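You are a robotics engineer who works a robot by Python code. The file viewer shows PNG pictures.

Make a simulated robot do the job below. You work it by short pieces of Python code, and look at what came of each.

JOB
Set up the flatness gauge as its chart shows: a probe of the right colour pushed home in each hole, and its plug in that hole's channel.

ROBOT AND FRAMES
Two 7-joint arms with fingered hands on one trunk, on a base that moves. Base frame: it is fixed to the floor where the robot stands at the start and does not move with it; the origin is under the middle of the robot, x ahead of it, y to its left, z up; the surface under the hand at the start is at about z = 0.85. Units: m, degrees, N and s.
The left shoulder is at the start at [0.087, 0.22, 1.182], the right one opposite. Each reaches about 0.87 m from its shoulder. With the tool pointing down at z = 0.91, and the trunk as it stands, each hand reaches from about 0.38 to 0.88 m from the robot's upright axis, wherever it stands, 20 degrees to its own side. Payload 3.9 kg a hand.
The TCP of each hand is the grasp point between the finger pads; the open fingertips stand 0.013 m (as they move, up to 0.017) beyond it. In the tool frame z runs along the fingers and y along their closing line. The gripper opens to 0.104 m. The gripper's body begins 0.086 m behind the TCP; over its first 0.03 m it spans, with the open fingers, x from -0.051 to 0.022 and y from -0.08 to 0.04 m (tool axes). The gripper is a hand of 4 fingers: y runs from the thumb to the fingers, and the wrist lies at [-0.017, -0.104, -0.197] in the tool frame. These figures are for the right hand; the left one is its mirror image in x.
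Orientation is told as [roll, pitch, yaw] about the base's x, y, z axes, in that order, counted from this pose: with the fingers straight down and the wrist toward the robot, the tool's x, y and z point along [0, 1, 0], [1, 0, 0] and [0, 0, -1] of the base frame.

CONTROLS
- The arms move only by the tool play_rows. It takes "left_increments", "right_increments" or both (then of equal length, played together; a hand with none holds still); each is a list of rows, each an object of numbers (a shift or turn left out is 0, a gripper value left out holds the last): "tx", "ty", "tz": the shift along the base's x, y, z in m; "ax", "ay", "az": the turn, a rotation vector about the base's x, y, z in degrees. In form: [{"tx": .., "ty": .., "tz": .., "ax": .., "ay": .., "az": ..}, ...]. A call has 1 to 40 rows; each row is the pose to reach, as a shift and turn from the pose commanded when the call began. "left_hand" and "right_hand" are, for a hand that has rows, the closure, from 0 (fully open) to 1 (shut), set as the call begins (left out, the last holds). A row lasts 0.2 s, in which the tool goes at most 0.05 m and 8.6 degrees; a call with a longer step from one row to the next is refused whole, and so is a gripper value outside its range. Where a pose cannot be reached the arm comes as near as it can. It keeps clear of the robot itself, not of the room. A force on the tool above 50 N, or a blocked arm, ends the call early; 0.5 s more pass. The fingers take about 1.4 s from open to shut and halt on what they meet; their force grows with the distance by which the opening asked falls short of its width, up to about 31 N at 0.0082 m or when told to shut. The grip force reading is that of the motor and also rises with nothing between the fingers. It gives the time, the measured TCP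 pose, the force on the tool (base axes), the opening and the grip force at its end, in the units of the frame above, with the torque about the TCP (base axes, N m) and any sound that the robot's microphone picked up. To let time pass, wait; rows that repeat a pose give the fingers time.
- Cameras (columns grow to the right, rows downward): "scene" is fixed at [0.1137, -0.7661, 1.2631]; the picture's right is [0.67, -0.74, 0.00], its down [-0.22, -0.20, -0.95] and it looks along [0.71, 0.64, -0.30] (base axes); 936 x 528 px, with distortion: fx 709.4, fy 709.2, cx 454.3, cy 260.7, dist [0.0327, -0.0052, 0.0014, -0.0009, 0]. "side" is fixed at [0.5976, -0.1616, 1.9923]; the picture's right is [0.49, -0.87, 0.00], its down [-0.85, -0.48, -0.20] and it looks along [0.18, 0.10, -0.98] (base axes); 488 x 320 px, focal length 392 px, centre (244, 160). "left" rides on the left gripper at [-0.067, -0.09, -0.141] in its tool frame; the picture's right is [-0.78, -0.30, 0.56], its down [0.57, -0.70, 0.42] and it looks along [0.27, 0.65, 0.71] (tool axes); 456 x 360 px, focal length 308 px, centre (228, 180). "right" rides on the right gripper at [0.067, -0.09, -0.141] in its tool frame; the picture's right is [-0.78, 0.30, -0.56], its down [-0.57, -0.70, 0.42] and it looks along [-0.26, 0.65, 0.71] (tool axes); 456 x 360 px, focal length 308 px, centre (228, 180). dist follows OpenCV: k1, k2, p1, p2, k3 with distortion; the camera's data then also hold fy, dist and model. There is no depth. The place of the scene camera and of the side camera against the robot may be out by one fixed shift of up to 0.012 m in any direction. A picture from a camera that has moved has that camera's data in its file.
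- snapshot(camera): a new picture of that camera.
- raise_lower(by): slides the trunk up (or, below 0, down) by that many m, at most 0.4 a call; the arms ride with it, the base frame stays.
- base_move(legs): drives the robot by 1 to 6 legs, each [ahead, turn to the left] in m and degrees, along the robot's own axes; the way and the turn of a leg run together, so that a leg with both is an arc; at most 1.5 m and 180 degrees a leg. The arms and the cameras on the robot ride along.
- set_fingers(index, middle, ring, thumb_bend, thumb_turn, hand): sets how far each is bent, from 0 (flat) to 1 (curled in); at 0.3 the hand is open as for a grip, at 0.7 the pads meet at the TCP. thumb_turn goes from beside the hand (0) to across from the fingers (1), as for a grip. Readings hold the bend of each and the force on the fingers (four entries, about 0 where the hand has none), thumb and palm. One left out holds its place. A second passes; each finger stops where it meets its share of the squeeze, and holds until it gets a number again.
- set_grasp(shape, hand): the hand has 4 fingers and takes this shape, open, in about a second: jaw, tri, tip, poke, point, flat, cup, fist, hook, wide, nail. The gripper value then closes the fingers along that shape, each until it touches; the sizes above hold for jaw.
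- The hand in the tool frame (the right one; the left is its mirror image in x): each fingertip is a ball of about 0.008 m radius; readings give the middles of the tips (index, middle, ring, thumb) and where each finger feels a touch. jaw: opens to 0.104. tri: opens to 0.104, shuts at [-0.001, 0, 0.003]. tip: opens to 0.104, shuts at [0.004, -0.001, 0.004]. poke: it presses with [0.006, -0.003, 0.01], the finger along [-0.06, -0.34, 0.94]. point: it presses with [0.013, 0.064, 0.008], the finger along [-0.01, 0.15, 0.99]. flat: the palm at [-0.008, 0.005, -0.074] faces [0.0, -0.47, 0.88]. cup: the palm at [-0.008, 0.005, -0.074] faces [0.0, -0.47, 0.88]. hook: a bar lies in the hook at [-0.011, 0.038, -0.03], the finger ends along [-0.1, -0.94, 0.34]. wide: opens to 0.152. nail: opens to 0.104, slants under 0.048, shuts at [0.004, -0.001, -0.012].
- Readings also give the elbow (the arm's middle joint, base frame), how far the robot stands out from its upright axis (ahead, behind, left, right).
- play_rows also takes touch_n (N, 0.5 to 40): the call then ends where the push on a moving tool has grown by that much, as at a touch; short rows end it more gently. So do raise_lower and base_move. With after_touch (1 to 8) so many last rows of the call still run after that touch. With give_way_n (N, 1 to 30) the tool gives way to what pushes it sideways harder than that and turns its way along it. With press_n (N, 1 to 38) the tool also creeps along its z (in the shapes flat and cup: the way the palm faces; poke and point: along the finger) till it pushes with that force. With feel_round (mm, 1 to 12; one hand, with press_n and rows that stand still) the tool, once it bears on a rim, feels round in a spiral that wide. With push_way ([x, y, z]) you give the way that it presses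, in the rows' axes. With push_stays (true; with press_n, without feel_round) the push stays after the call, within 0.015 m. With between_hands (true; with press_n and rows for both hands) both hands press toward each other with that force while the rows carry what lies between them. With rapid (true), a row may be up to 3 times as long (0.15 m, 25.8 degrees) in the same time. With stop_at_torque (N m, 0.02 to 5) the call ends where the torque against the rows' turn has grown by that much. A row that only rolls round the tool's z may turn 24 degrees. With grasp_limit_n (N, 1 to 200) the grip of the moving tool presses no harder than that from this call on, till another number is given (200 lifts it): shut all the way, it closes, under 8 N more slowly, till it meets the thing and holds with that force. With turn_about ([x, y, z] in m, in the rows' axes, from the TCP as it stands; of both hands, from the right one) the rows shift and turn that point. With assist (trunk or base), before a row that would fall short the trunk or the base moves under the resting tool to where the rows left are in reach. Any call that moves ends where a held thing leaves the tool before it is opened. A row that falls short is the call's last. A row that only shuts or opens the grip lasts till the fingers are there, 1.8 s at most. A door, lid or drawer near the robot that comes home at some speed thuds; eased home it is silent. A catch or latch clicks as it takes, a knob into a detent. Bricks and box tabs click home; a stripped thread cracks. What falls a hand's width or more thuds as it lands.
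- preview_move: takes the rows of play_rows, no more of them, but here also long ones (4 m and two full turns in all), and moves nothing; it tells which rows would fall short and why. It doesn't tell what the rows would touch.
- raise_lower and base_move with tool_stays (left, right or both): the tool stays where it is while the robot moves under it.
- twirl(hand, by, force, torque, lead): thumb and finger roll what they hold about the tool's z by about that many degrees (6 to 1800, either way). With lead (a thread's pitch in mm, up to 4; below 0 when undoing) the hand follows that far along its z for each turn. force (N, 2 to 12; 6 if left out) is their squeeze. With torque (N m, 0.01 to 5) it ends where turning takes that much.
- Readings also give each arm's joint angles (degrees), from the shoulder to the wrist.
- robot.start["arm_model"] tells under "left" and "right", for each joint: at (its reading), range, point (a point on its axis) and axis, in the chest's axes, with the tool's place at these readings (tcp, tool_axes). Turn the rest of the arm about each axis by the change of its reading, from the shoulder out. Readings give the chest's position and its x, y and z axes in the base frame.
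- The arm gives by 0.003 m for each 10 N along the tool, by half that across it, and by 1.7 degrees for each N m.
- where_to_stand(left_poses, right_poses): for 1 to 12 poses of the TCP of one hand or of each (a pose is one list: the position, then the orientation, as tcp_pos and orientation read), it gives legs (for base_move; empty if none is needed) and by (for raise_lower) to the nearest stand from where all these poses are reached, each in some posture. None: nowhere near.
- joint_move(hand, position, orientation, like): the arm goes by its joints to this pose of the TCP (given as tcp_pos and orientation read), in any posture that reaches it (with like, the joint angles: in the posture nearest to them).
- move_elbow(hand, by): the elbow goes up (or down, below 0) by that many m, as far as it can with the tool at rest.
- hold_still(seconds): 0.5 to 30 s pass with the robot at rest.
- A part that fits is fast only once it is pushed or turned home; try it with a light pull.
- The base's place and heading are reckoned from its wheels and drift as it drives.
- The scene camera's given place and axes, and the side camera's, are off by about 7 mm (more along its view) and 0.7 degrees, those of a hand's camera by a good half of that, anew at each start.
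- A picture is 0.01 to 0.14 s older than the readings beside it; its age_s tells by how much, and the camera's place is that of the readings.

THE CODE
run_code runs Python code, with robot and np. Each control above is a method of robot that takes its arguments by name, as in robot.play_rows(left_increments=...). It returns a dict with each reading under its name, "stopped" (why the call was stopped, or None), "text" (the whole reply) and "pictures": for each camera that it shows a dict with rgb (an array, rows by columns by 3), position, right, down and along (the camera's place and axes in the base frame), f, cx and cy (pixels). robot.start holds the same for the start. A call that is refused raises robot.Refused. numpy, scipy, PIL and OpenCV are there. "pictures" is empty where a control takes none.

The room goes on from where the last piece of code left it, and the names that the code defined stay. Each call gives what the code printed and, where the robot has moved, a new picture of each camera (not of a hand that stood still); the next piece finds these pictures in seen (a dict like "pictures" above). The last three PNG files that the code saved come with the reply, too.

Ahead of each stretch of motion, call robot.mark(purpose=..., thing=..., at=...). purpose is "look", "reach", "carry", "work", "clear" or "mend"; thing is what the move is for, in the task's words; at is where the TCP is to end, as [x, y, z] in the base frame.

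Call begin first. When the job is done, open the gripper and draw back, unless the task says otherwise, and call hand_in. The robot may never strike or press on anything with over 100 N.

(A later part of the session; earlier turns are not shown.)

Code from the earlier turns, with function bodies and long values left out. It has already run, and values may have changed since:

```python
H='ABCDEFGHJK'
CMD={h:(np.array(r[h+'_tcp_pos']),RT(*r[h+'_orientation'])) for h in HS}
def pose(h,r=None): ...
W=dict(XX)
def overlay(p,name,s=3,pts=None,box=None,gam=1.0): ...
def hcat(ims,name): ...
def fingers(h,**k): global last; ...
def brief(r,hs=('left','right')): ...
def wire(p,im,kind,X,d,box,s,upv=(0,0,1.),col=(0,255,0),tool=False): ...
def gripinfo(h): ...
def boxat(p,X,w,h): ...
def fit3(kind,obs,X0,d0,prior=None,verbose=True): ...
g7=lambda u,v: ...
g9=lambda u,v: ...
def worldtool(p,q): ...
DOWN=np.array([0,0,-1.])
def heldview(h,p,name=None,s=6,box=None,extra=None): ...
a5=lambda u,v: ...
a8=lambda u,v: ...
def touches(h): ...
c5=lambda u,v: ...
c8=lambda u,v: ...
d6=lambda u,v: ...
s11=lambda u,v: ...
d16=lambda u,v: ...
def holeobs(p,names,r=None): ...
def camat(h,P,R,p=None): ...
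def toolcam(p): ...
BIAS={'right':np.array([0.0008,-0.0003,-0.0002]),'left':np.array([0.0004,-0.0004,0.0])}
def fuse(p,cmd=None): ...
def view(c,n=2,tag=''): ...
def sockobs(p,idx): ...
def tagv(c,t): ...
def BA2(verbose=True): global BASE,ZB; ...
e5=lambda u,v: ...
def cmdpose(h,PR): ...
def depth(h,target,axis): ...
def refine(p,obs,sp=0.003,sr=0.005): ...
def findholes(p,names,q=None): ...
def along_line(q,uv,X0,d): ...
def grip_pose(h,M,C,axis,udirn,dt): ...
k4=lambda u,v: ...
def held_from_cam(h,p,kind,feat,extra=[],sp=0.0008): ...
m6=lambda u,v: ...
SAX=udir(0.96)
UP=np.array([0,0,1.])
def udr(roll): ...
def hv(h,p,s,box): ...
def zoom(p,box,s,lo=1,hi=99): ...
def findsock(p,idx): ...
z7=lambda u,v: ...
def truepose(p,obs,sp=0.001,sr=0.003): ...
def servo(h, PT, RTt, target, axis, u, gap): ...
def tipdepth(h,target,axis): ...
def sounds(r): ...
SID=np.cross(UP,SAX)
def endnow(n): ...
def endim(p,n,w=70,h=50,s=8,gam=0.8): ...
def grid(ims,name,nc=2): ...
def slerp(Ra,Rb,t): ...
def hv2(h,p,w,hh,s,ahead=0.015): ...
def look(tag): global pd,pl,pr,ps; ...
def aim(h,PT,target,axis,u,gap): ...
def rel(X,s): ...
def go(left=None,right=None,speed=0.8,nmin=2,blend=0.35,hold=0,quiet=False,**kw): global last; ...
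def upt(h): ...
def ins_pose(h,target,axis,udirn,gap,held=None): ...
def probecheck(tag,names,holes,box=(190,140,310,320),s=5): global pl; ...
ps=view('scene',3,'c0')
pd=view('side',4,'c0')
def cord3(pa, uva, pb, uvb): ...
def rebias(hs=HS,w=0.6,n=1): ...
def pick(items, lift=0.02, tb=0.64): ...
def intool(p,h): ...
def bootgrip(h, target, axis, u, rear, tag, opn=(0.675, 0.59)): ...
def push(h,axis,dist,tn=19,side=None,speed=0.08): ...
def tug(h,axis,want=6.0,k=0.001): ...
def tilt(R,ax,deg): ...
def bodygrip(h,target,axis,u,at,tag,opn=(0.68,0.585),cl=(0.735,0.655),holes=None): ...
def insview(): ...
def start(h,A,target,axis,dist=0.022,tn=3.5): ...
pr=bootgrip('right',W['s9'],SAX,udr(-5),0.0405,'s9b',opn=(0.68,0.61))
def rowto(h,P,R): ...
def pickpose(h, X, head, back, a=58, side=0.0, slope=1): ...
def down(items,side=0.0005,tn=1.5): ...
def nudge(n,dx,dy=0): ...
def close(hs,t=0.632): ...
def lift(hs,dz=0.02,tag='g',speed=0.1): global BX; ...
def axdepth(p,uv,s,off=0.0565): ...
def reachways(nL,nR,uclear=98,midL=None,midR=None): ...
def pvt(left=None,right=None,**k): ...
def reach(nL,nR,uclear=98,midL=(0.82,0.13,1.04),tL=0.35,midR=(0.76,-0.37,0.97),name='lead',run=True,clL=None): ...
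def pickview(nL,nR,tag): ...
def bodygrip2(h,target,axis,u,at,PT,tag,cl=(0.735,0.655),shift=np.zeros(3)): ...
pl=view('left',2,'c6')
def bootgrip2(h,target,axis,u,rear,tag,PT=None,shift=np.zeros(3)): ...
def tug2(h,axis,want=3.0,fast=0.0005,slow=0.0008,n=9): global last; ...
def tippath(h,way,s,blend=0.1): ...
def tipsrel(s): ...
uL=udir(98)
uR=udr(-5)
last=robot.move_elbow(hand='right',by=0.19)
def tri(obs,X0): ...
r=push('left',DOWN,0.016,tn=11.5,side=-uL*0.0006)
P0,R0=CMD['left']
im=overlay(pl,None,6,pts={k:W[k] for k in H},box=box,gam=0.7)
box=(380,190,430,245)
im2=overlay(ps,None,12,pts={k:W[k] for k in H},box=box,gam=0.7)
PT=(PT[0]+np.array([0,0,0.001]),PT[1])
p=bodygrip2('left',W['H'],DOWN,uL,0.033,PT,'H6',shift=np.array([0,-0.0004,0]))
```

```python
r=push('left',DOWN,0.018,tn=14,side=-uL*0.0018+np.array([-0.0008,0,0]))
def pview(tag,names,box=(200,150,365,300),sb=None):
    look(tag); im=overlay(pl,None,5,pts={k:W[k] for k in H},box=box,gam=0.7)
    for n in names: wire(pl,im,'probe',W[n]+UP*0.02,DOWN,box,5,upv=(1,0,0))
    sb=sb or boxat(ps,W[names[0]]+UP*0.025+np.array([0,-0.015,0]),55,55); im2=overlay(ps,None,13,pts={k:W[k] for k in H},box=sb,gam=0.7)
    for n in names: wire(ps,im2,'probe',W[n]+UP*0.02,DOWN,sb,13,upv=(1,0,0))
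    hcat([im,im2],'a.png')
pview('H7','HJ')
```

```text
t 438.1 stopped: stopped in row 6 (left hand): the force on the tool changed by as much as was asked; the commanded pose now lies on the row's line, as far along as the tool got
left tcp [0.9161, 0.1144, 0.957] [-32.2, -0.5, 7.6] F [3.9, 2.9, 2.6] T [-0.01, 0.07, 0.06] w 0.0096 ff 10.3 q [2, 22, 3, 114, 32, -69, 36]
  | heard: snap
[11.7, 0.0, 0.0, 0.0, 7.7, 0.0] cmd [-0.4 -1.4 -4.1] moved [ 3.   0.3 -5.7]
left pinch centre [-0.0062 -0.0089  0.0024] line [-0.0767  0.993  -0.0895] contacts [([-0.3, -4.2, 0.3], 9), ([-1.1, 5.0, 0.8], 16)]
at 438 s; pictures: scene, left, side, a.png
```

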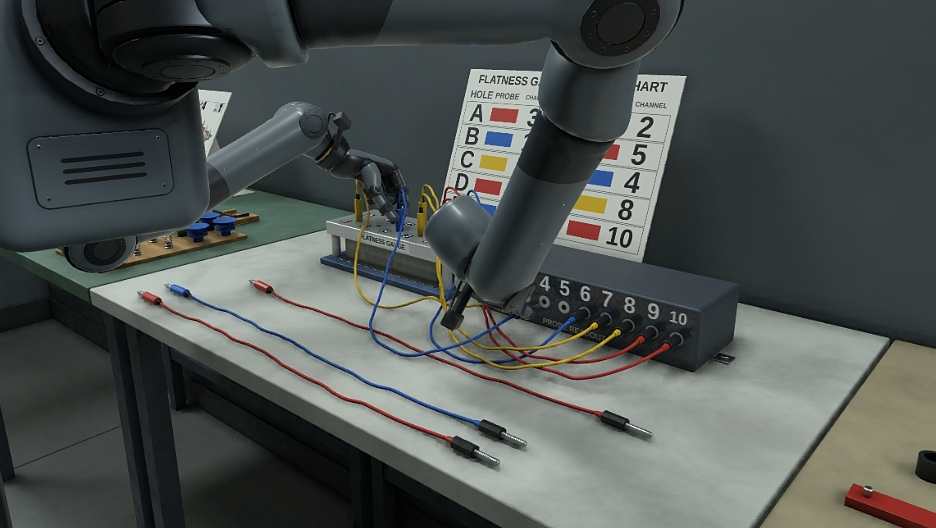

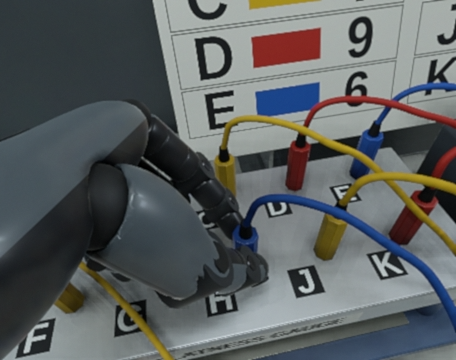

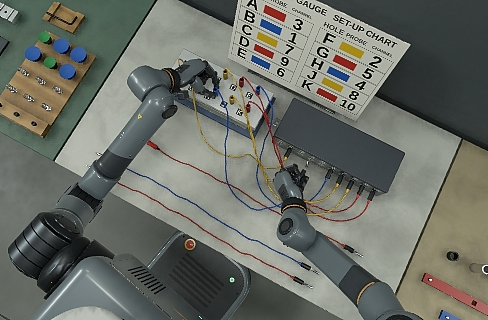

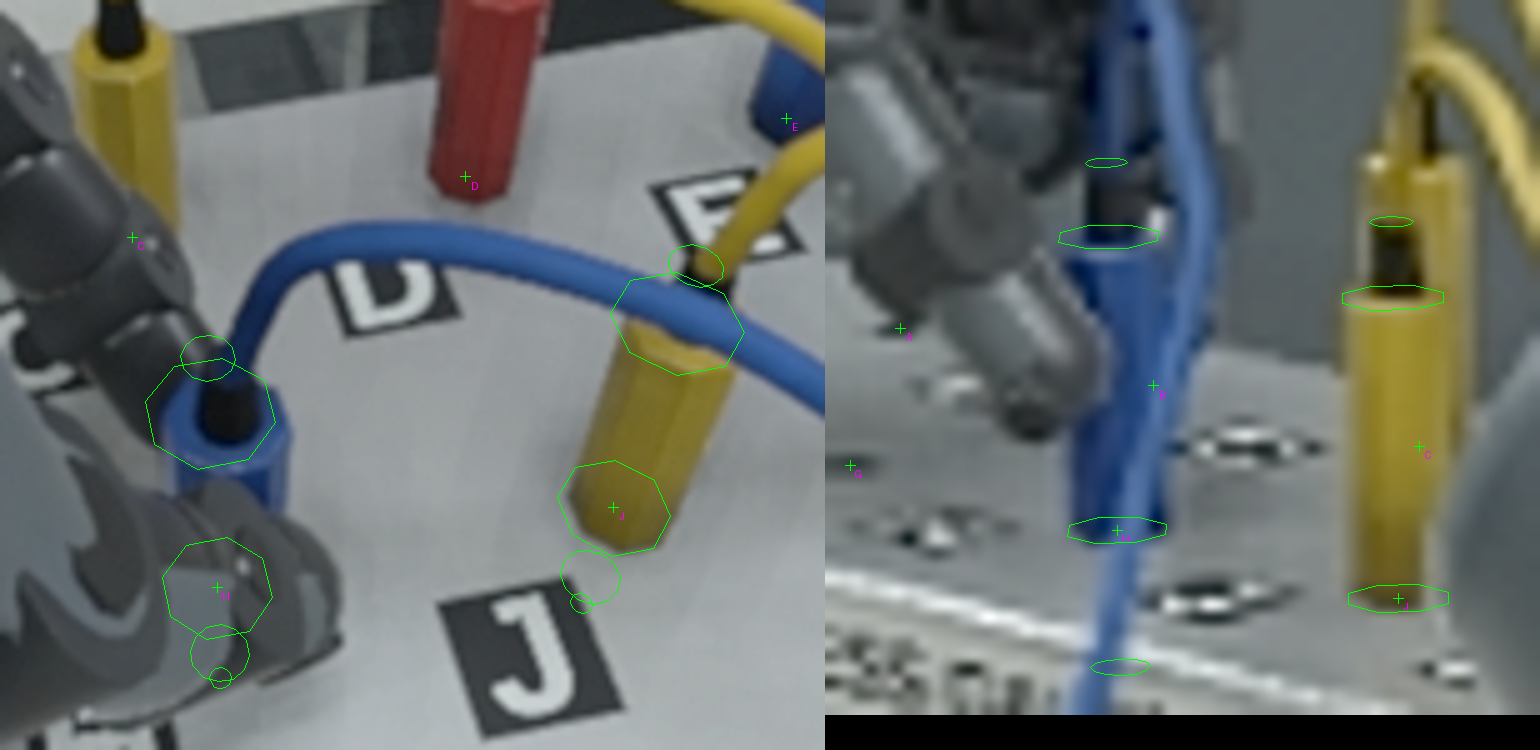

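```python
def tug2(h,axis,want=3.8,fast=0.0004,slow=0.0006,n=13):
    global last
    P0,R0=CMD[h]; Ph=pose(h)[0]; F=np.array(last[h+'_wrist_force']); fa=-(F@axis)
    side=(F+axis*fa)*0.0005; d0=max(0,fa-1)*fast
    ds=([d0] if d0>0.001 else [])+[(d0 if d0>0.001 else 0)+slow*(i+1) for i in range(n)]
    rows=[dict(zip(['tx','ty','tz'],[round(float(z),5) for z in (-axis*d+side*min(1,(i+1)/3))])) for i,d in enumerate(ds)]
    r=robot.play_rows(**{h+'_increments':rows},touch_n=float(want)); last=r
    if r['stopped']: CMD[h]=(pose(h)[0]-BIAS[h],R0)
    else: CMD[h]=(P0-axis*ds[-1]+side,R0)
    brief(r,(h,)); print('push was %.1f'%fa,'moved',np.round(1000*(pose(h)[0]-Ph),1),r[h+'_finger forces']); gripinfo(h); return r
r=tug2('left',DOWN); pview('H8','HJ')
```

```text
t 439.9 stopped: stopped in row 6 (left hand): the force on the tool changed by as much as was asked; the commanded pose now lies on the row's line, as far along as the tool got
left tcp [0.916, 0.1129, 0.9568] [-32.0, -0.1, 7.5] F [-2.7, 1.6, 0.5] T [-0.03, 0.05, -0.06] w 0.0091 ff 15.1 q [3, 22, 3, 114, 32, -69, 36]
push was 2.6 moved [-0.1 -1.5 -0.2] [13.5, 0.0, 0.0, 0.1, 16.6, 0.1]
left pinch centre [-0.0062 -0.0067  0.0027] line [-0.0658  0.9951 -0.0736] contacts [([-1.4, -5.2, 0.3], 19), ([-2.3, 6.0, 1.6], 25)]
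at 440 s; pictures: scene, side, a.png
```

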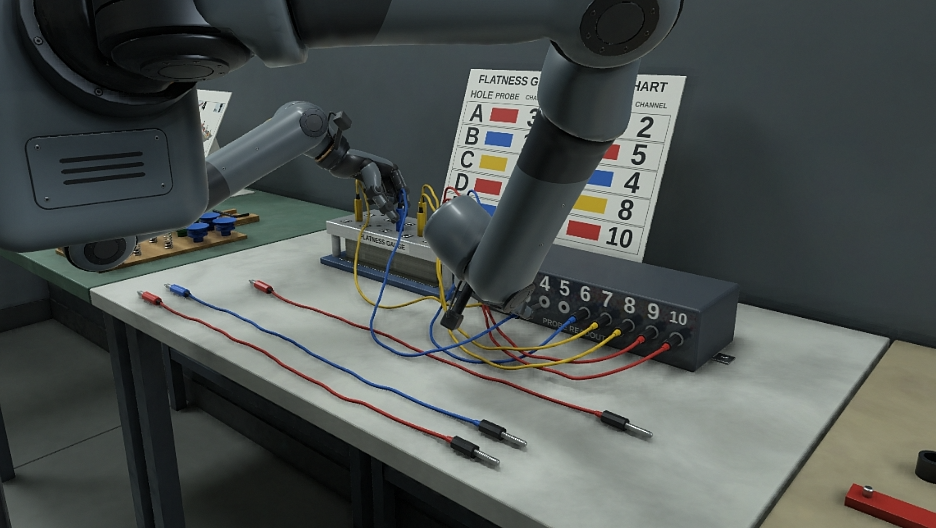

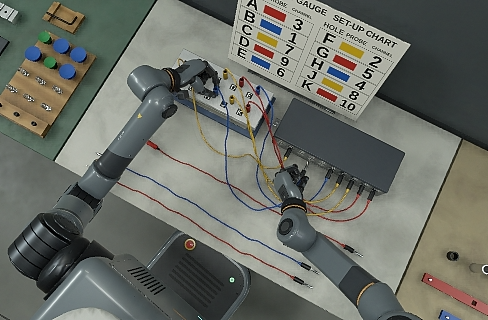

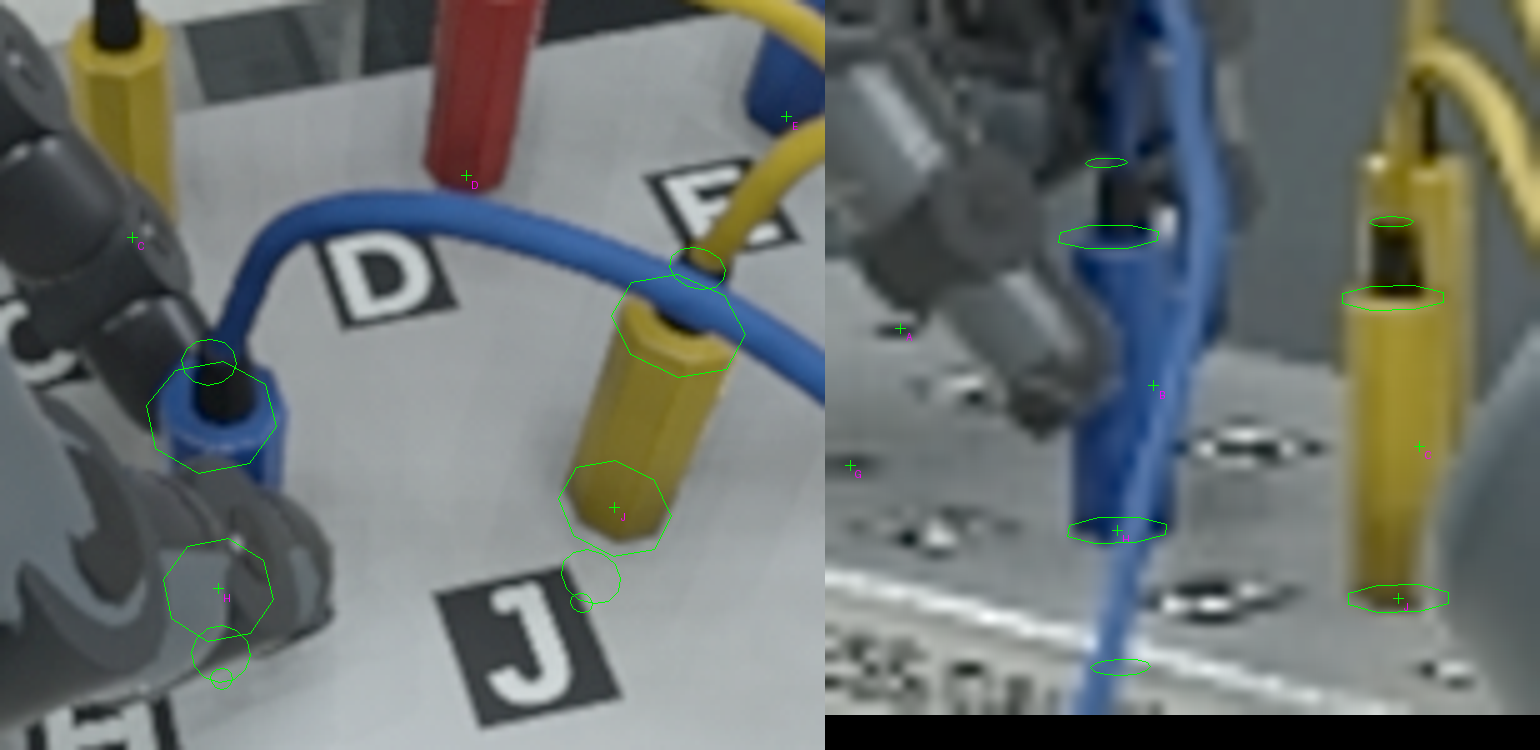

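```python
robot.mark(purpose='clear',thing='blue probe in hole H',at=[float(x) for x in CMD['left'][0]])
fingers('left',index=0.68,thumb_bend=0.58,thumb_turn=0.945); rebias(w=0.7); gripinfo('right')
pview('H9','HJ')
grid([zoom(pr,(185,215,240,275),9),zoom(ps,(525,288,555,318),18),zoom(pd,(298,152,320,178),22)],'b.png',3)
```

```text
left w 0.023 ff 0.0 bend [0.68, 1.0, 1.0, 0.58, 0.95] F [0.2, -0.1, -0.6] stopped None
left index [0.9302 0.1047 0.9573] thumb [0.8914 0.1008 0.9586] tool [-0.0079  0.0111  0.0043] [-0.0078 -0.0278  0.0025] forces [0.0, 0.0, 0.1, 0.0, 0.1, 0.0] {}
left err-bias [ 2.  -0.7 -0.1]
right err-bias [-0.5 -0.5 -0.3]
right pinch centre [ 0.0061 -0.009   0.0022] line [ 0.0915  0.973  -0.2121] contacts [([-0.6, -4.2, 3.0], 23), ([2.0, 6.2, -0.4], 15)]
at 441 s; pictures: scene, left, side, a.png, b.png
```

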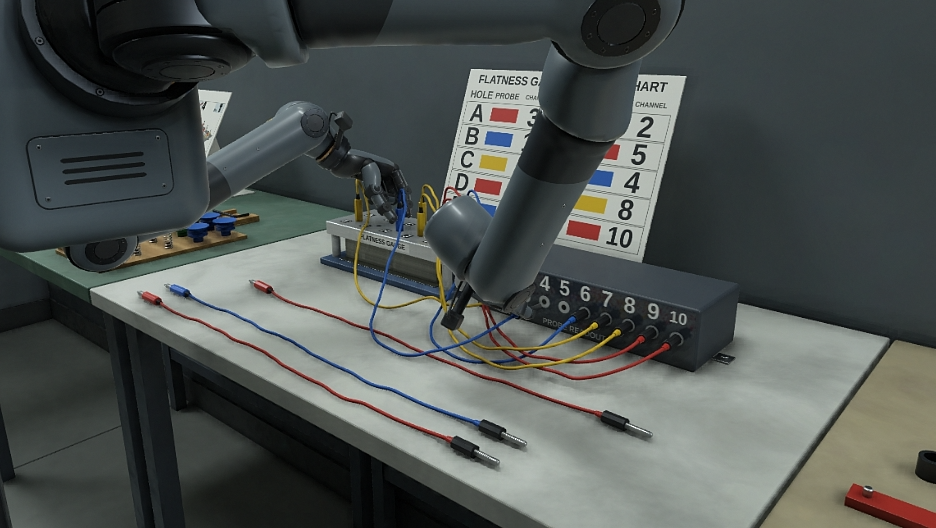

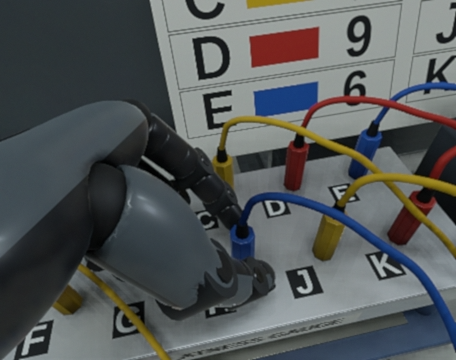

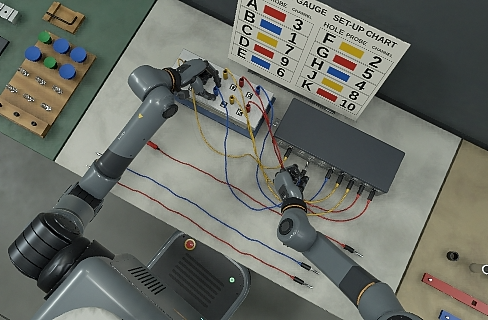

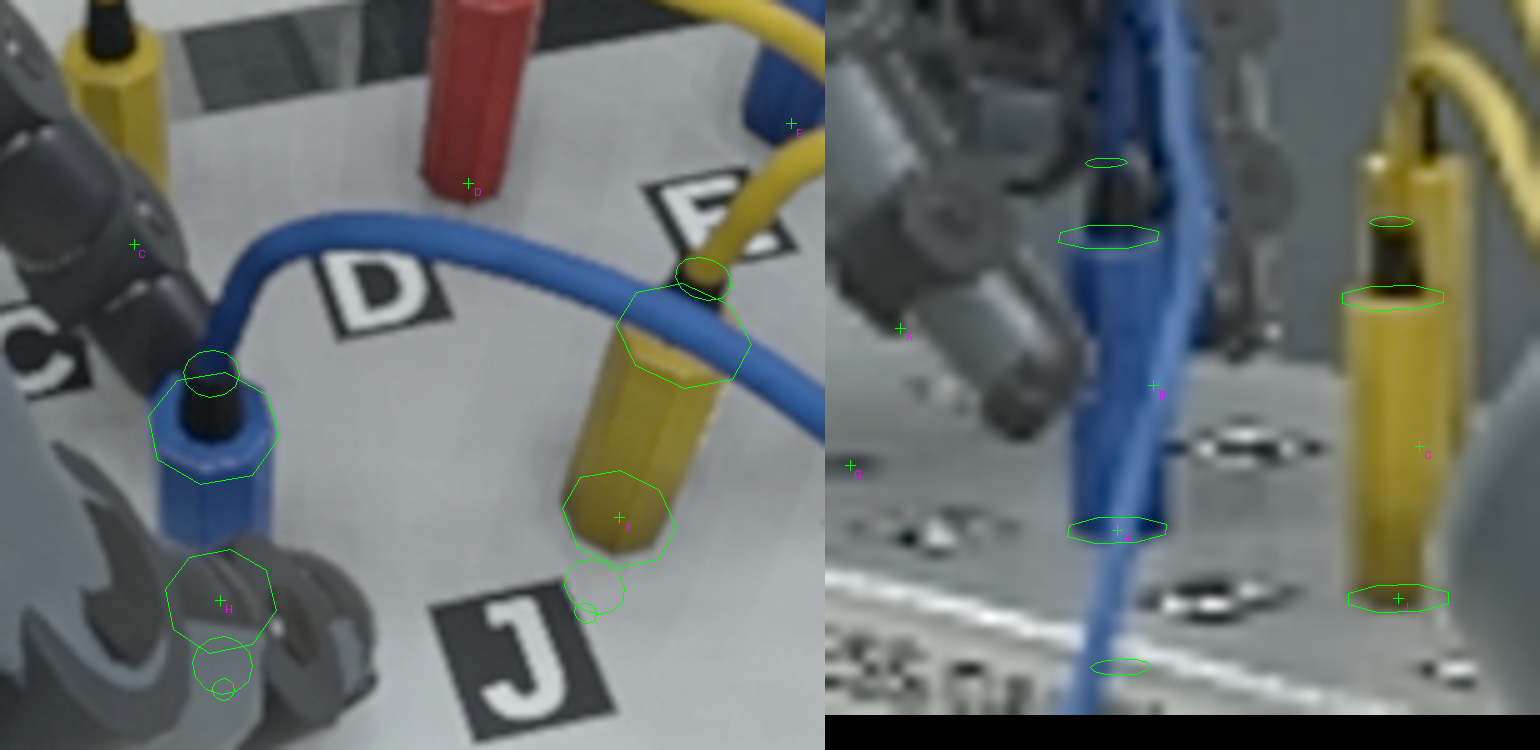

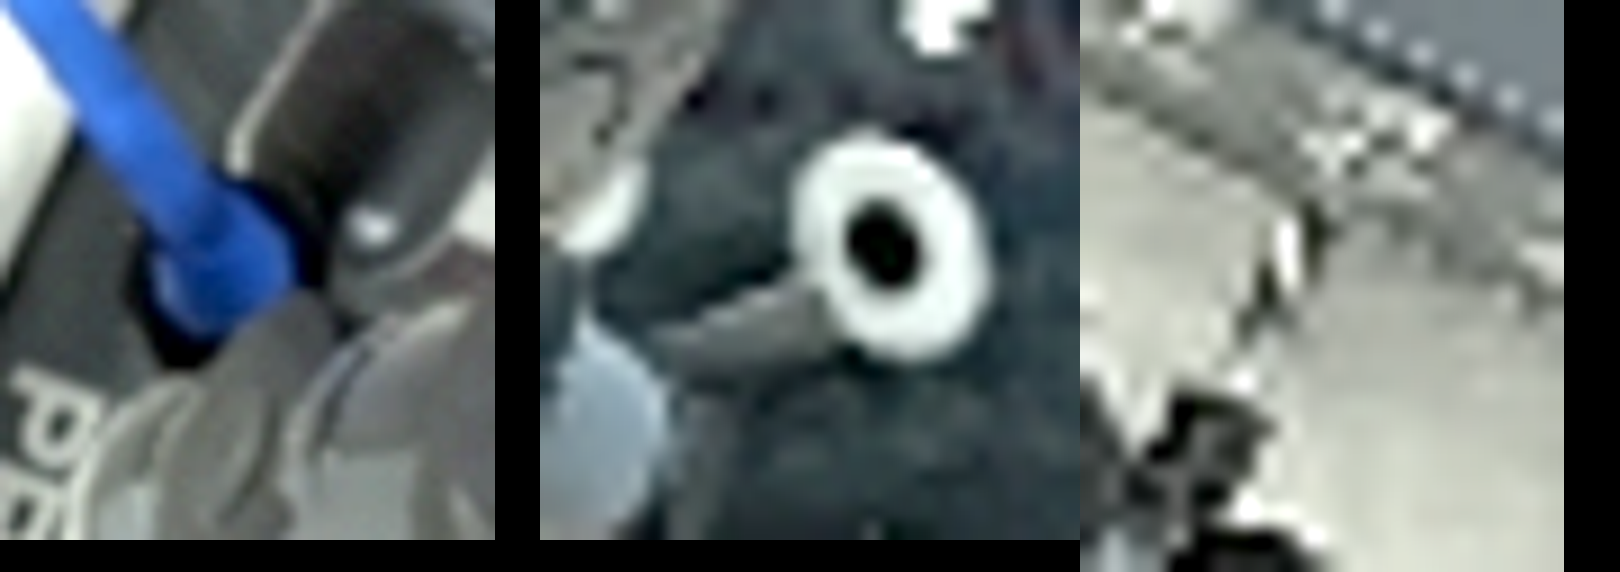

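```python
held_from_cam('right',pr,'plug',[('rear',(210,244.8),1.0),('boot',(206.7,238.3),1.2)],extra=[(intool(ps,'right'),'tip',(540.1,305.4),0.7),(intool(pd,'right'),'front',(304.5,170.5),1.2),(intool(pd,'right'),'tip',(308.6,161.5),1.2)],sp=0.0015)
oR=findsock(pr,[5]); PTR=truepose(pr,oR); print('true-meas',np.round(1000*(PTR[0]-pose('right')[0]),1))
AR=aim('right',PTR,W['s4'],SAX,uR,0.003)
AR2=aim('right',tagv('right','H9')['pose'],W['s4'],SAX,uR,0.003)
hcat([hv2('right',pr,80,80,7,0.02),hv2('right',pd,46,46,12),hv2('right',ps,70,70,8)],'a.png')
```

```text
plug [ 0.0058 -0.0065  0.0086] [-0.5679  0.2704  0.7774] [-0.  -0.3  0.5  0.5 -0.1 -0.4  0.1  0.4  0.3  0.8 -1.3 -0.1 -0.9]
pinch along -5.7 off [-2.9 -0.2 -2.1] tilt 53.9
{'s5': [0.6, -0.4]}
refine [-0.2  0.2 -0.1 -0.4 -0.5  0.2] res 0.0
true-meas [-0.   0.2 -0.4]
right tip gap 10.0 off [-0.   0.  -2.8] axis err 2.0 move [ 6.6 -0.   1.2] true-cmd [14.1  0.2 -0.9]
right tip gap 9.9 off [-0.   0.4 -2.5] axis err 2.0 move [ 6.6 -0.4  1. ] true-cmd [14.1  0.5 -0.7]
at 441 s; pictures: a.png
```

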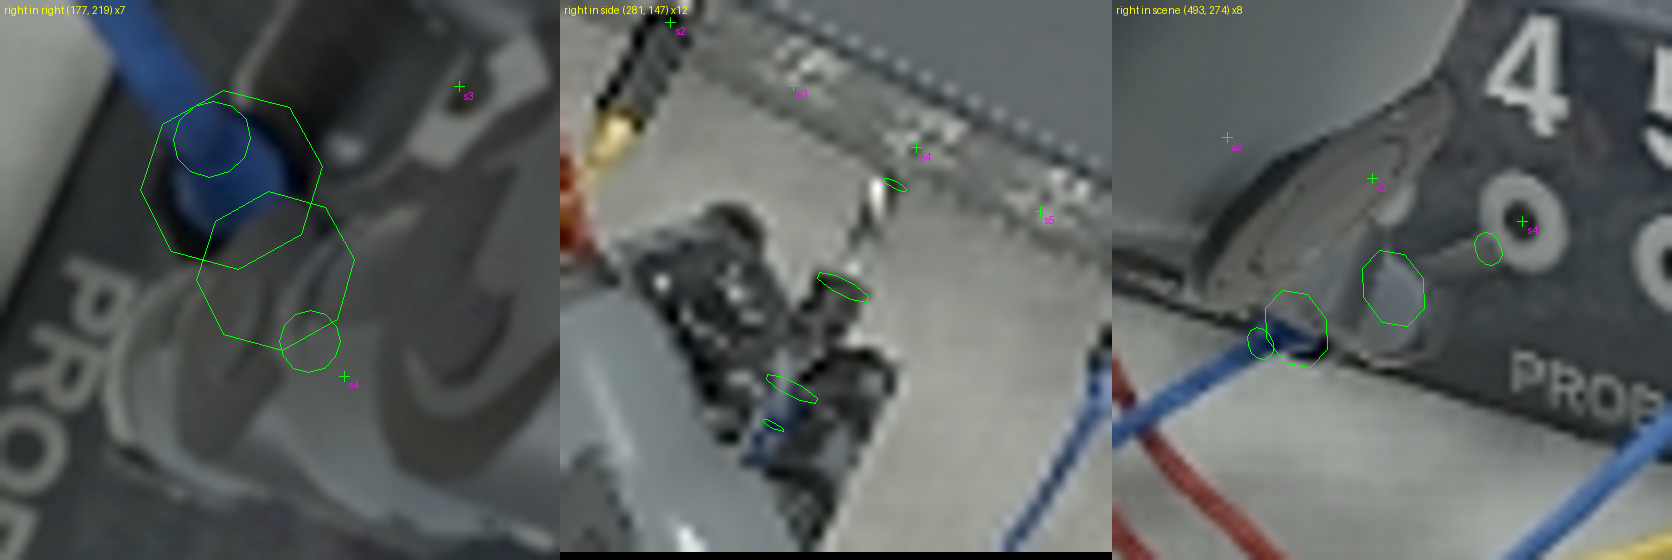

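```python
A=(0.4*AR[0]+0.6*AR2[0]+UP*0.0005-SID*0.0003,AR2[1])
robot.mark(purpose='work',thing='blue plug into channel 4',at=[float(x) for x in A[0]+BIAS['right']+SAX*0.03])
r=start('right',A,W['s4'],SAX,dist=0.025,tn=8); tipsrel('s4'); print(r['right_bend']); look('H10')
grid([zoom(pr,(170,200,260,290),6),zoom(ps,(510,285,565,335),10),zoom(pd,(288,145,333,190),12)],'a.png',3)
```

```text
t 443.5 stopped: None
right tcp [0.8601, -0.2135, 0.8994] [-55.1, 5.9, 75.2] F [-1.0, 1.5, 0.5] T [-0.01, 0.01, -0.02] w 0.0108 ff 3.9 q [81, 51, -122, 102, -34, -34, 64]
tip in by 21.6 mm, off [-0.   1.   0.1]
[4.1, 0.0, 0.1, 0.0, 3.1, 0.0]
right pinch centre [ 0.0075 -0.0103  0.0018] line [-0.004  1.     0.   ] contacts [([0.3, -5.5, 1.8], 18), ([2.1, 5.2, -1.5], 27)]
0 [-24.8  11.4   2. ]
3 [-31.6 -12.5   4.5]
[0.72, 1.0, 1.0, 0.6, 0.95]
at 443 s; pictures: scene, right, side, a.png
```

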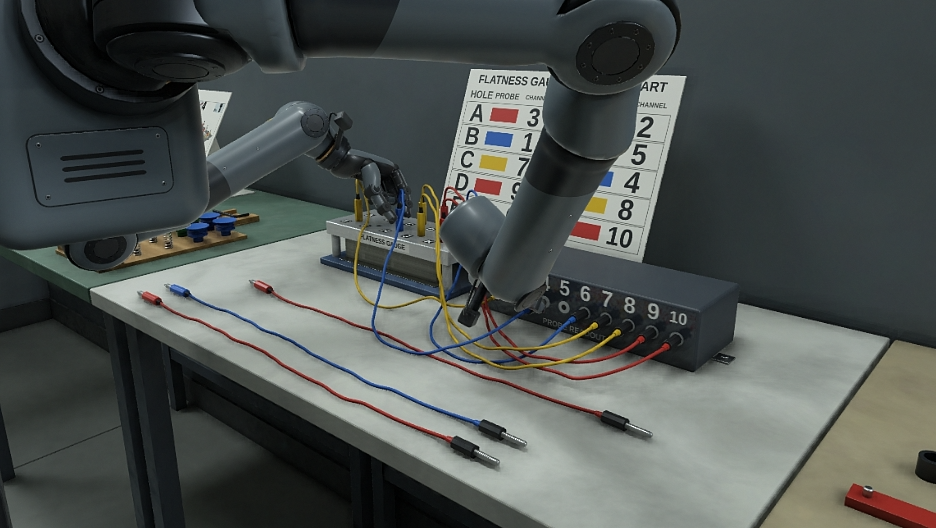

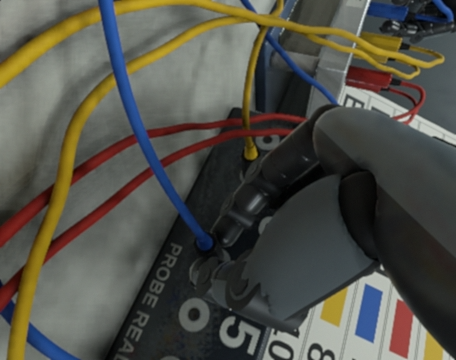

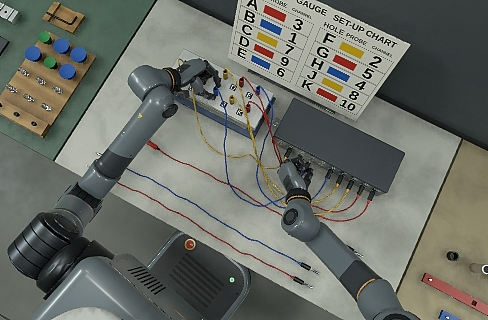

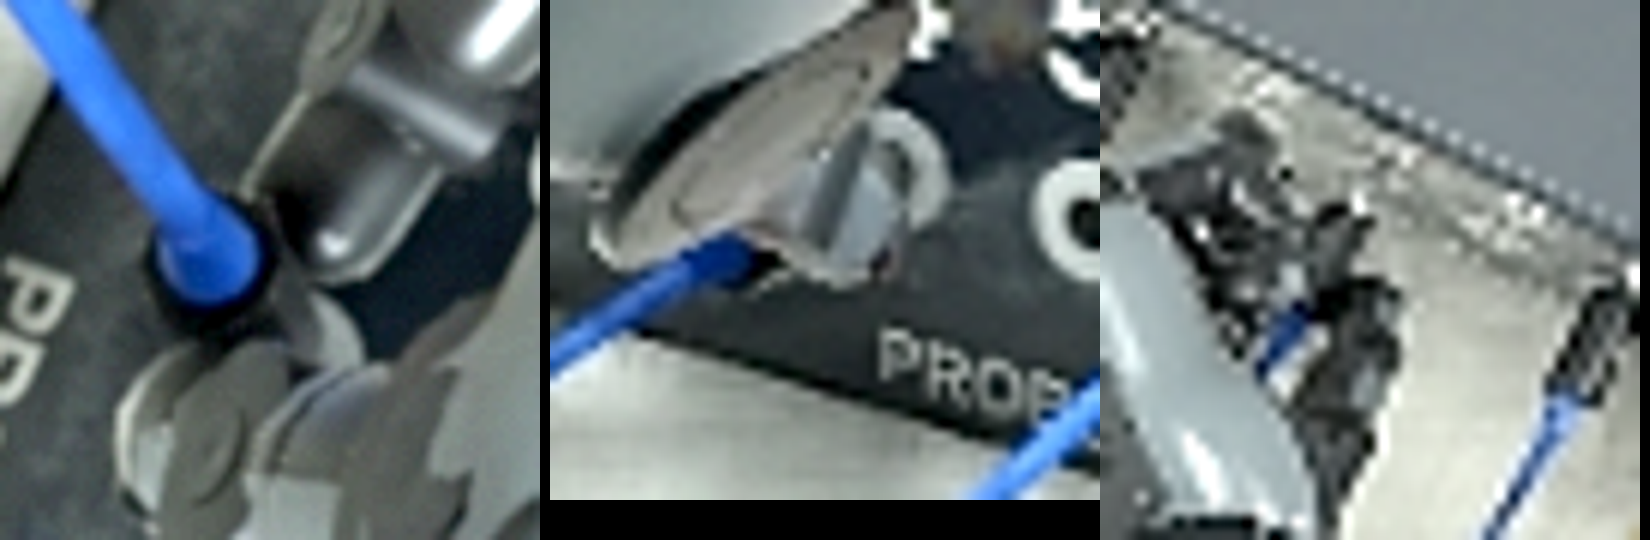

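```python
ds=[axdepth(ps,(529.2,310.2),'s4'),axdepth(pd,(304.8,170.4),'s4'),axdepth(pd,(309,162),'s4',0.0285)]; print(ds)
dep=float(np.mean([d[0] for d in ds]))/1000
if 0.013<dep<0.021:
    robot.mark(purpose='work',thing='blue plug into channel 4',at=[0.838,-0.217,0.896])
    fingers('right',index=0.685,thumb_bend=0.585,thumb_turn=0.95); rebias(('right',),0.7); tipsrel('s4')
    p=bootgrip2('right',W['s4'],SAX,uR,0.0565-dep,'H11',shift=SID*0.0012+UP*0.0006); zoom(p,(170,195,260,320),6).save('a.png')
```

```text
[(np.float64(18.4), np.float64(1.3)), (np.float64(19.4), np.float64(0.3)), (np.float64(19.1), np.float64(0.3))]
right w 0.0219 ff 0.1 bend [0.68, 1.0, 1.0, 0.56, 0.96] F [0.1, -0.8, -0.7] stopped None
right index [ 0.8604 -0.2035  0.8889] thumb [ 0.8506 -0.2397  0.8941] tool [0.0082 0.0114 0.0038] [ 0.0072 -0.0264  0.0029] forces [0.0, 0.0, 0.0, 0.0, 0.1, 0.1] {}
right err-bias [-1.4  1.  -0.9]
0 [-22.   19.3  -1.2]
3 [-32.4 -16.7   4.1]
move [-20.6  -4.1  -2. ] [ 0.6 -1.4 15.8]
right err-bias [ 0.9 -0.9  0.9]
right w 0.0032 ff 11.7 bend [0.72, 1.0, 1.0, 0.7, 0.97] F [-3.4, -0.5, 1.0] stopped None
right index [ 0.8362 -0.2167  0.8914] thumb [ 0.839  -0.2341  0.8911] tool [0.0064 0.0047 0.0014] [ 0.0065 -0.0126  0.0047] forces [11.7, 0.0, 0.0, 0.0, 12.6, 0.0] {'right_touch': [[0.0081, 0.0001, 0.0024], None, None, [0.0037, -0.009, 0.0077]]}
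right pinch centre [ 0.0065 -0.004   0.0031] line [-0.0057  0.9823 -0.1874] contacts [([1.7, -4.6, 1.0], 20), ([-2.8, 3.6, 3.0], 57)]
0 along,side,up [-46.3   7.4   1.6]
3 along,side,up [-43.7 -10.   -0.2]
at 447 s; pictures: scene, right, side, a.png
```

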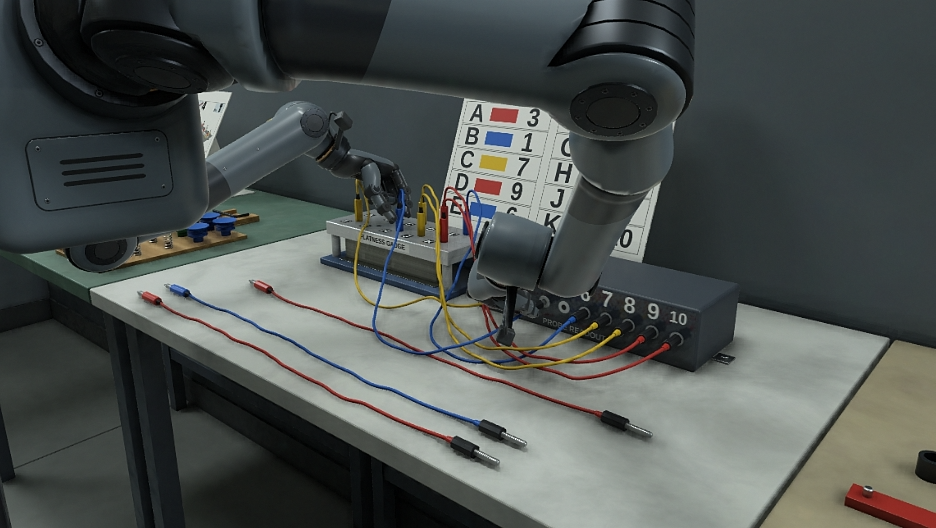

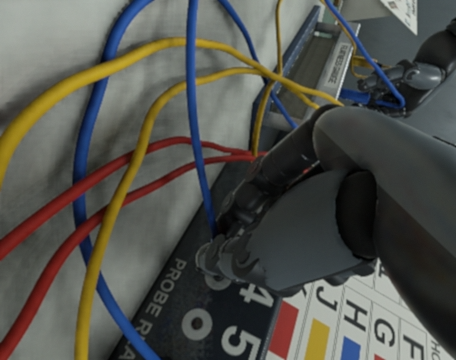

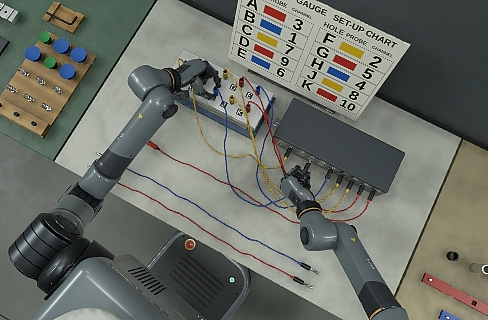

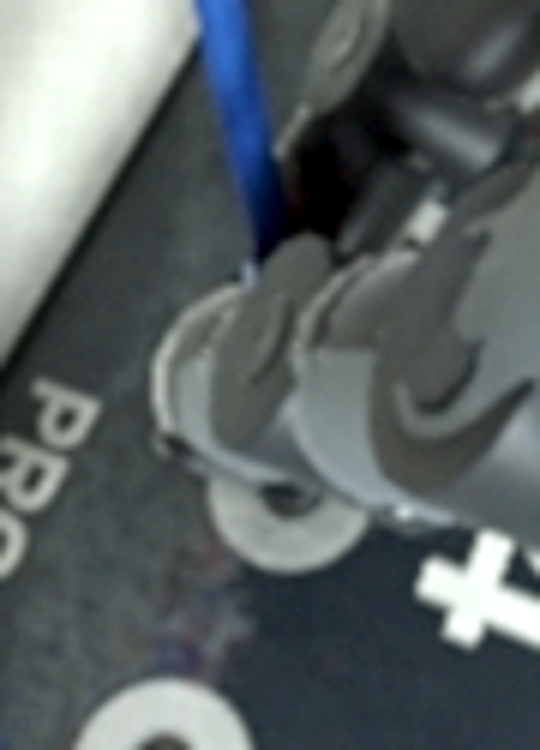

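```python
r=push('right',SAX,0.026,tn=16,side=np.array([0,0,-0.0015])); tipsrel('s4'); print(r['right_bend'])
```

```text
t 448.9 stopped: stopped in row 5 (right hand): the force on the tool changed by as much as was asked; the commanded pose now lies on the row's line, as far along as the tool got
right tcp [0.8414, -0.2195, 0.8957] [-55.5, 5.3, 90.5] F [-6.4, -1.6, 0.8] T [0.0, 0.02, -0.23] w 0.0031 ff 13.4 q [68, 60, -104, 97, -81, -10, 91]
[10.9, 0.1, 0.0, 0.0, 16.1, 0.0] cmd [ 2.2  0.  -0.9] moved [ 2.8  1.3 -2.2]
right pinch centre [ 0.0065 -0.0049  0.0029] line [ 0.0513  0.9921 -0.114 ] contacts [([0.0, -4.8, 0.2], 5), ([-2.7, 3.9, 3.1], 53)]
0 [-43.6   6.8  -1.4]
3 [-41.6 -10.6  -0.2]
[0.72, 1.0, 1.0, 0.69, 0.98]
at 449 s; pictures: scene, right, side
```

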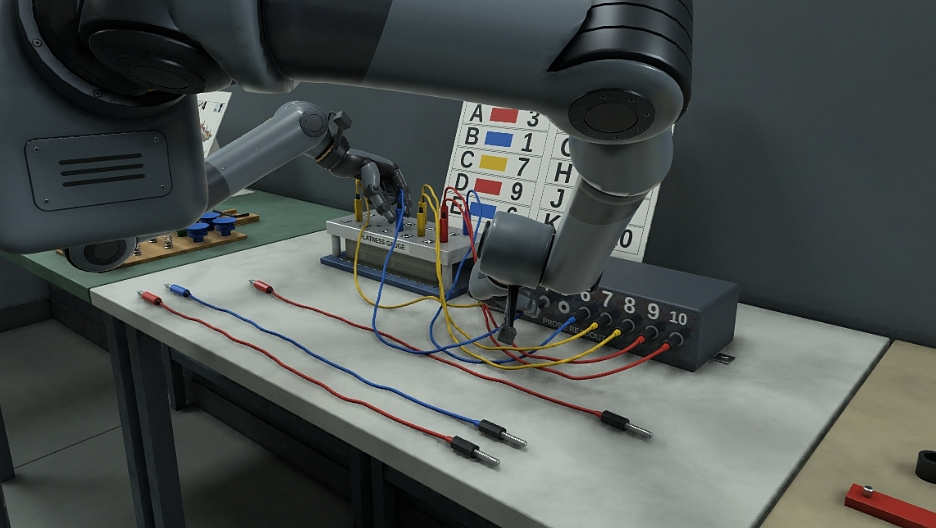

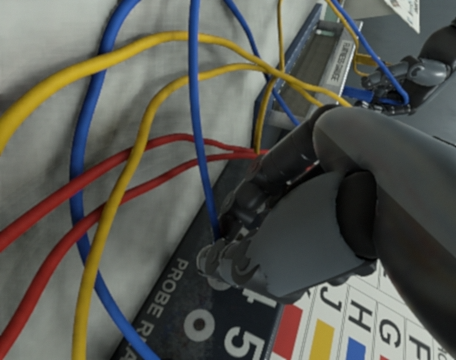

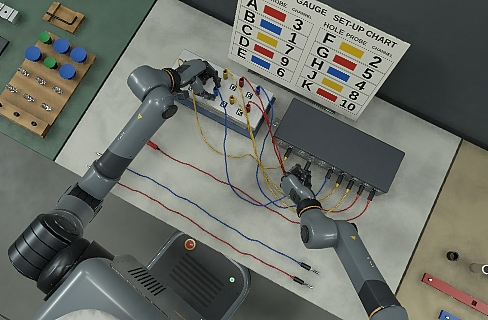

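```python
look('H12'); touches('right'); print(last['text'][:1500])
hcat([zoom(ps,(450,240,570,370),7),zoom(pd,(260,140,340,235),9)],'a.png')
```

```text
right touch world [[0.8392, -0.2211, 0.8889], None, None, [0.8454, -0.2297, 0.8899]]
time_s: 448.9
left_tcp_pos: [0.9154, 0.1127, 0.9576]
left_orientation: [-32.2, -0.4, 7.5]
left_wrist_force: [-0.8, 0.5, -0.1]
left_wrist_torque: [0.0, 0.02, 0.02]
left_grip_width: 0.0222
left_finger_force: 0.0
left_shape: fingers
left_bend: [0.68, 1.0, 1.0, 0.6, 0.96]
left_finger forces: [0.0, 0.0, 0.0, 0.0, 0.1, 0.0]
left_fingertips: [[-0.0082, 0.0097, 0.0042], [0.0105, -0.0068, -0.0563], [0.0298, -0.0105, -0.0611], [-0.0071, -0.0271, 0.0035]]
left_joint angles: [2.8, 21.7, 3.3, 114.1, 32.0, -69.2, 36.5]
left_elbow: [0.4657, 0.2419, 0.9939]
right_tcp_pos: [0.8414, -0.2195, 0.8957]
right_orientation: [-55.5, 5.3, 90.5]
right_wrist_force: [-6.4, -1.6, 0.8]
right_wrist_torque: [0.0, 0.02, -0.23]
right_grip_width: 0.0031
right_finger_force: 13.4
right_shape: fingers
right_bend: [0.72, 1.0, 1.0, 0.69, 0.98]
right_finger forces: [10.9, 0.1, 0.0, 0.0, 16.1, 0.0]
right_fingertips: [[0.0069, 0.0038, 0.0019], [-0.0107, -0.0064, -0.0561], [-0.0299, -0.0098, -0.0606], [0.006, -0.0136, 0.0039]]
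right_touch: [[0.0069, -0.001, 0.0021], -, -, [0.0033, -0.0097, 0.007]]
right_joint angles: [68.5, 60.3, -104.2, 97.1, -80.9, -10.4, 91.0]
right_elbow: [0.5181, -0.5223, 1.2386]
right joints allow a turn about the tool's z of: [220.0, -120.0]
trunk travel left (down, up): [-0.714, 0.226]
robot x, y, heading: [0.2972, -0.0592, -10.1]
stands out: [0.615, 0.24, 0.403, 0.495]
chest position: [0.2948, -0.0629, 1.2609]
chest axes: [[0.9844, -0.1758, 0.0016], [0.1758, 0.9844, 0.0007], [-0.0017, -0.0004,
at 449 s; pictures: a.png
```

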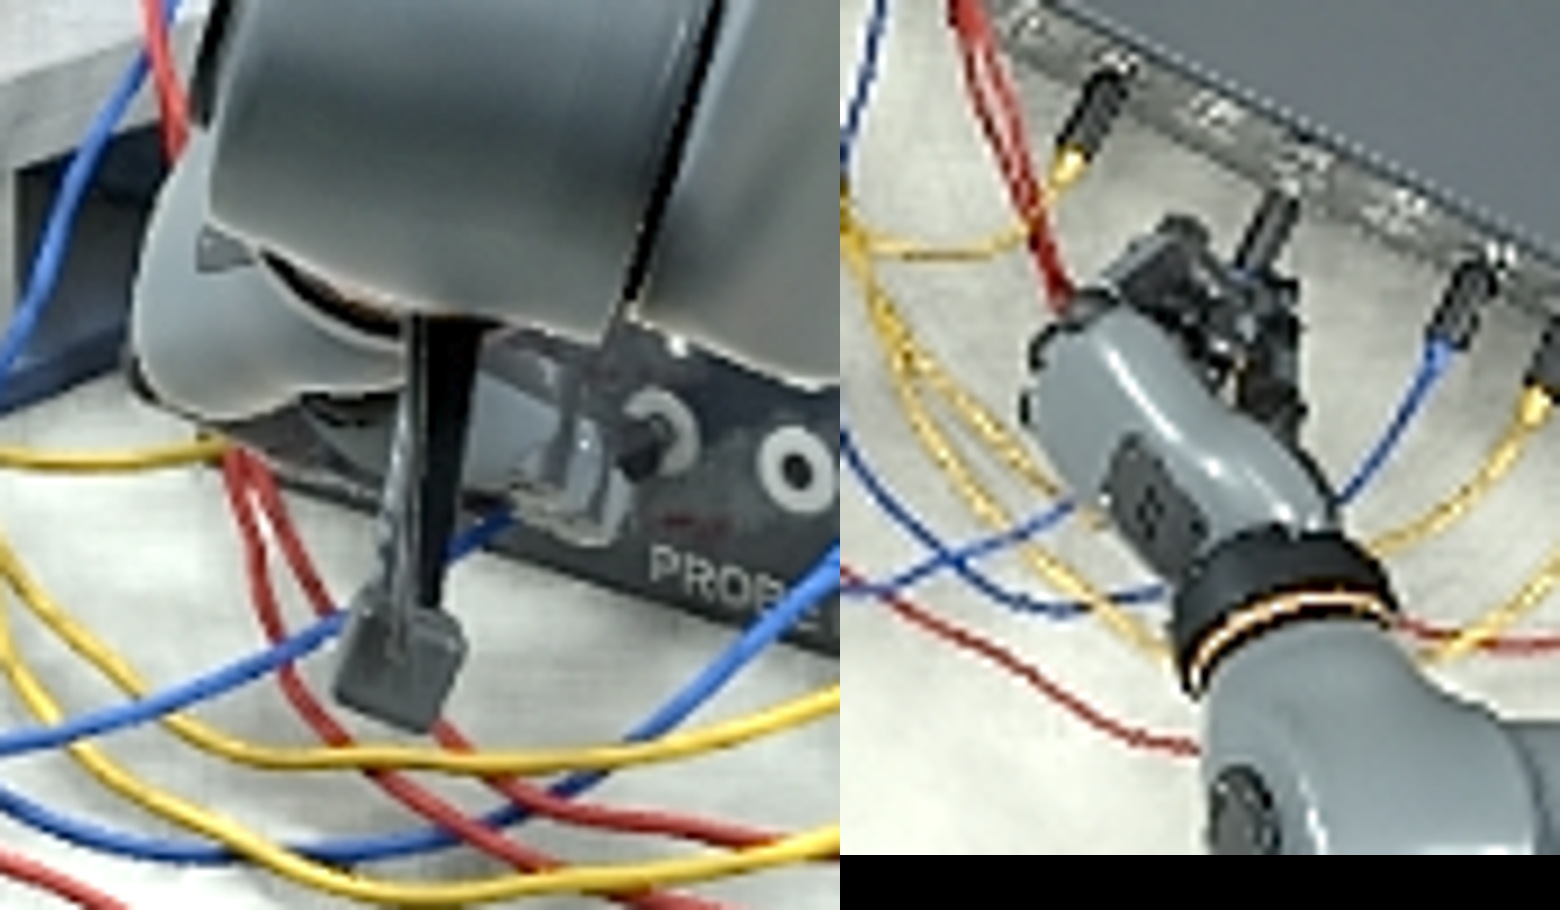

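```python
r=push('right',SAX,0.026,tn=19,side=np.array([0,-0.0005,0])); tipsrel('s4'); print(r['right_bend'])
```

```text
t 450.9 stopped: stopped in row 7 (right hand): the force on the tool changed by as much as was asked; the commanded pose now lies on the row's line, as far along as the tool got
right tcp [0.8525, -0.2195, 0.8934] [-55.3, 5.3, 90.9] F [-8.4, 0.3, 0.8] T [0.05, 0.05, -0.13] w 0.0041 ff 10.5 q [69, 59, -103, 95, -90, -8, 101]
  | heard: snap
[8.7, 0.0, 0.0, 0.0, 11.3, 0.0] cmd [11.  -0.3  0. ] moved [11.1  0.  -2.3]
right pinch centre [ 0.0067 -0.0057  0.0023] line [ 0.021   0.9989 -0.0421] contacts [([-1.5, -4.1, -1.2], 26), ([-3.5, 4.2, 2.3], 47)]
0 [-32.5   6.6  -3.7]
3 [-31.7 -12.3  -2.1]
[0.72, 1.0, 1.0, 0.65, 0.98]
at 451 s; pictures: scene, right, side
```

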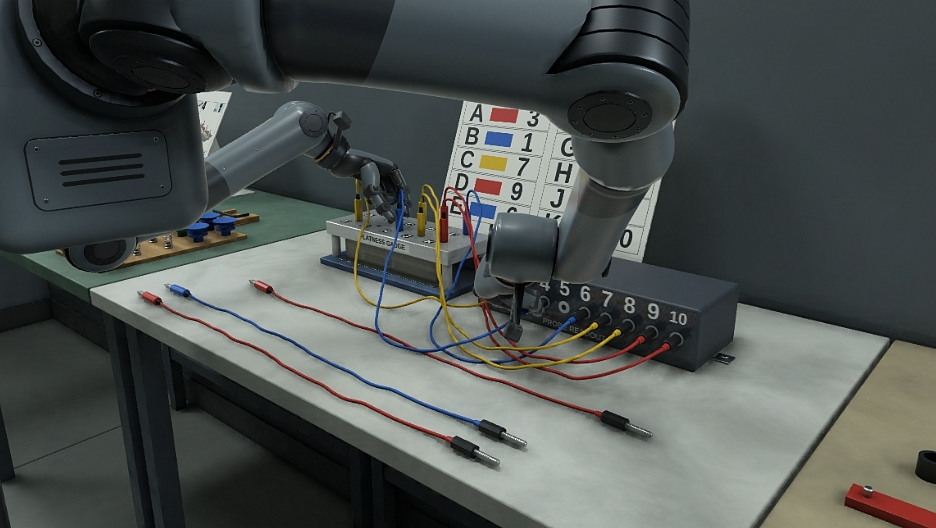

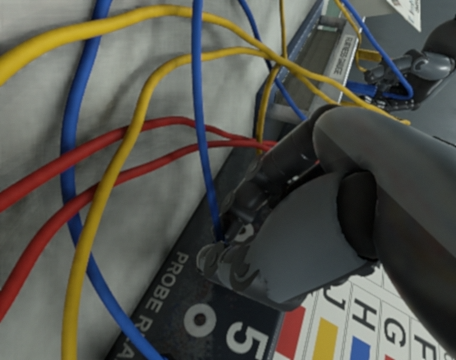

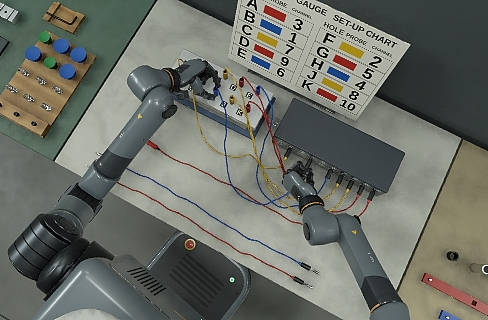

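```python
r=tug2('right',SAX,want=4.0,fast=0.0003,slow=0.0007,n=11); tipsrel('s4'); print(r['right_bend'])
robot.mark(purpose='clear',thing='blue plug in channel 4',at=[float(x) for x in pose('right')[0]])
if r['stopped']:
    fingers('right',index=0.695,thumb_bend=0.605,thumb_turn=0.945); rebias(w=0.6); tipsrel('s4')
look('H13')
hcat([zoom(ps,(330,280,560,420),4),zoom(pd,(190,140,350,250),4)],'a.png'); zoom(pr,(170,195,260,330),5).save('b.png')
```

```text
t 453.6 stopped: None
right tcp [0.8476, -0.2193, 0.8955] [-56.0, 5.3, 90.6] F [2.1, -2.3, -0.5] T [-0.01, 0.04, -0.09] w 0.0033 ff 9.8 q [67, 60, -102, 96, -83, -10, 92]
push was 8.4 moved [-4.9  0.2  2.1] [7.3, 0.1, 0.1, 0.0, 11.8, 0.1]
right pinch centre [ 0.0052 -0.0034  0.0027] line [ 0.2103  0.9755 -0.0643] contacts [([-0.6, -5.1, 0.2], 6), ([-1.9, 3.9, 3.4], 55)]
0 [-37.2   8.1  -1.9]
3 [-34.4  -8.4   2. ]
[0.71, 1.0, 1.0, 0.7, 1.0]
at 454 s; pictures: scene, right, side, a.png, b.png
```

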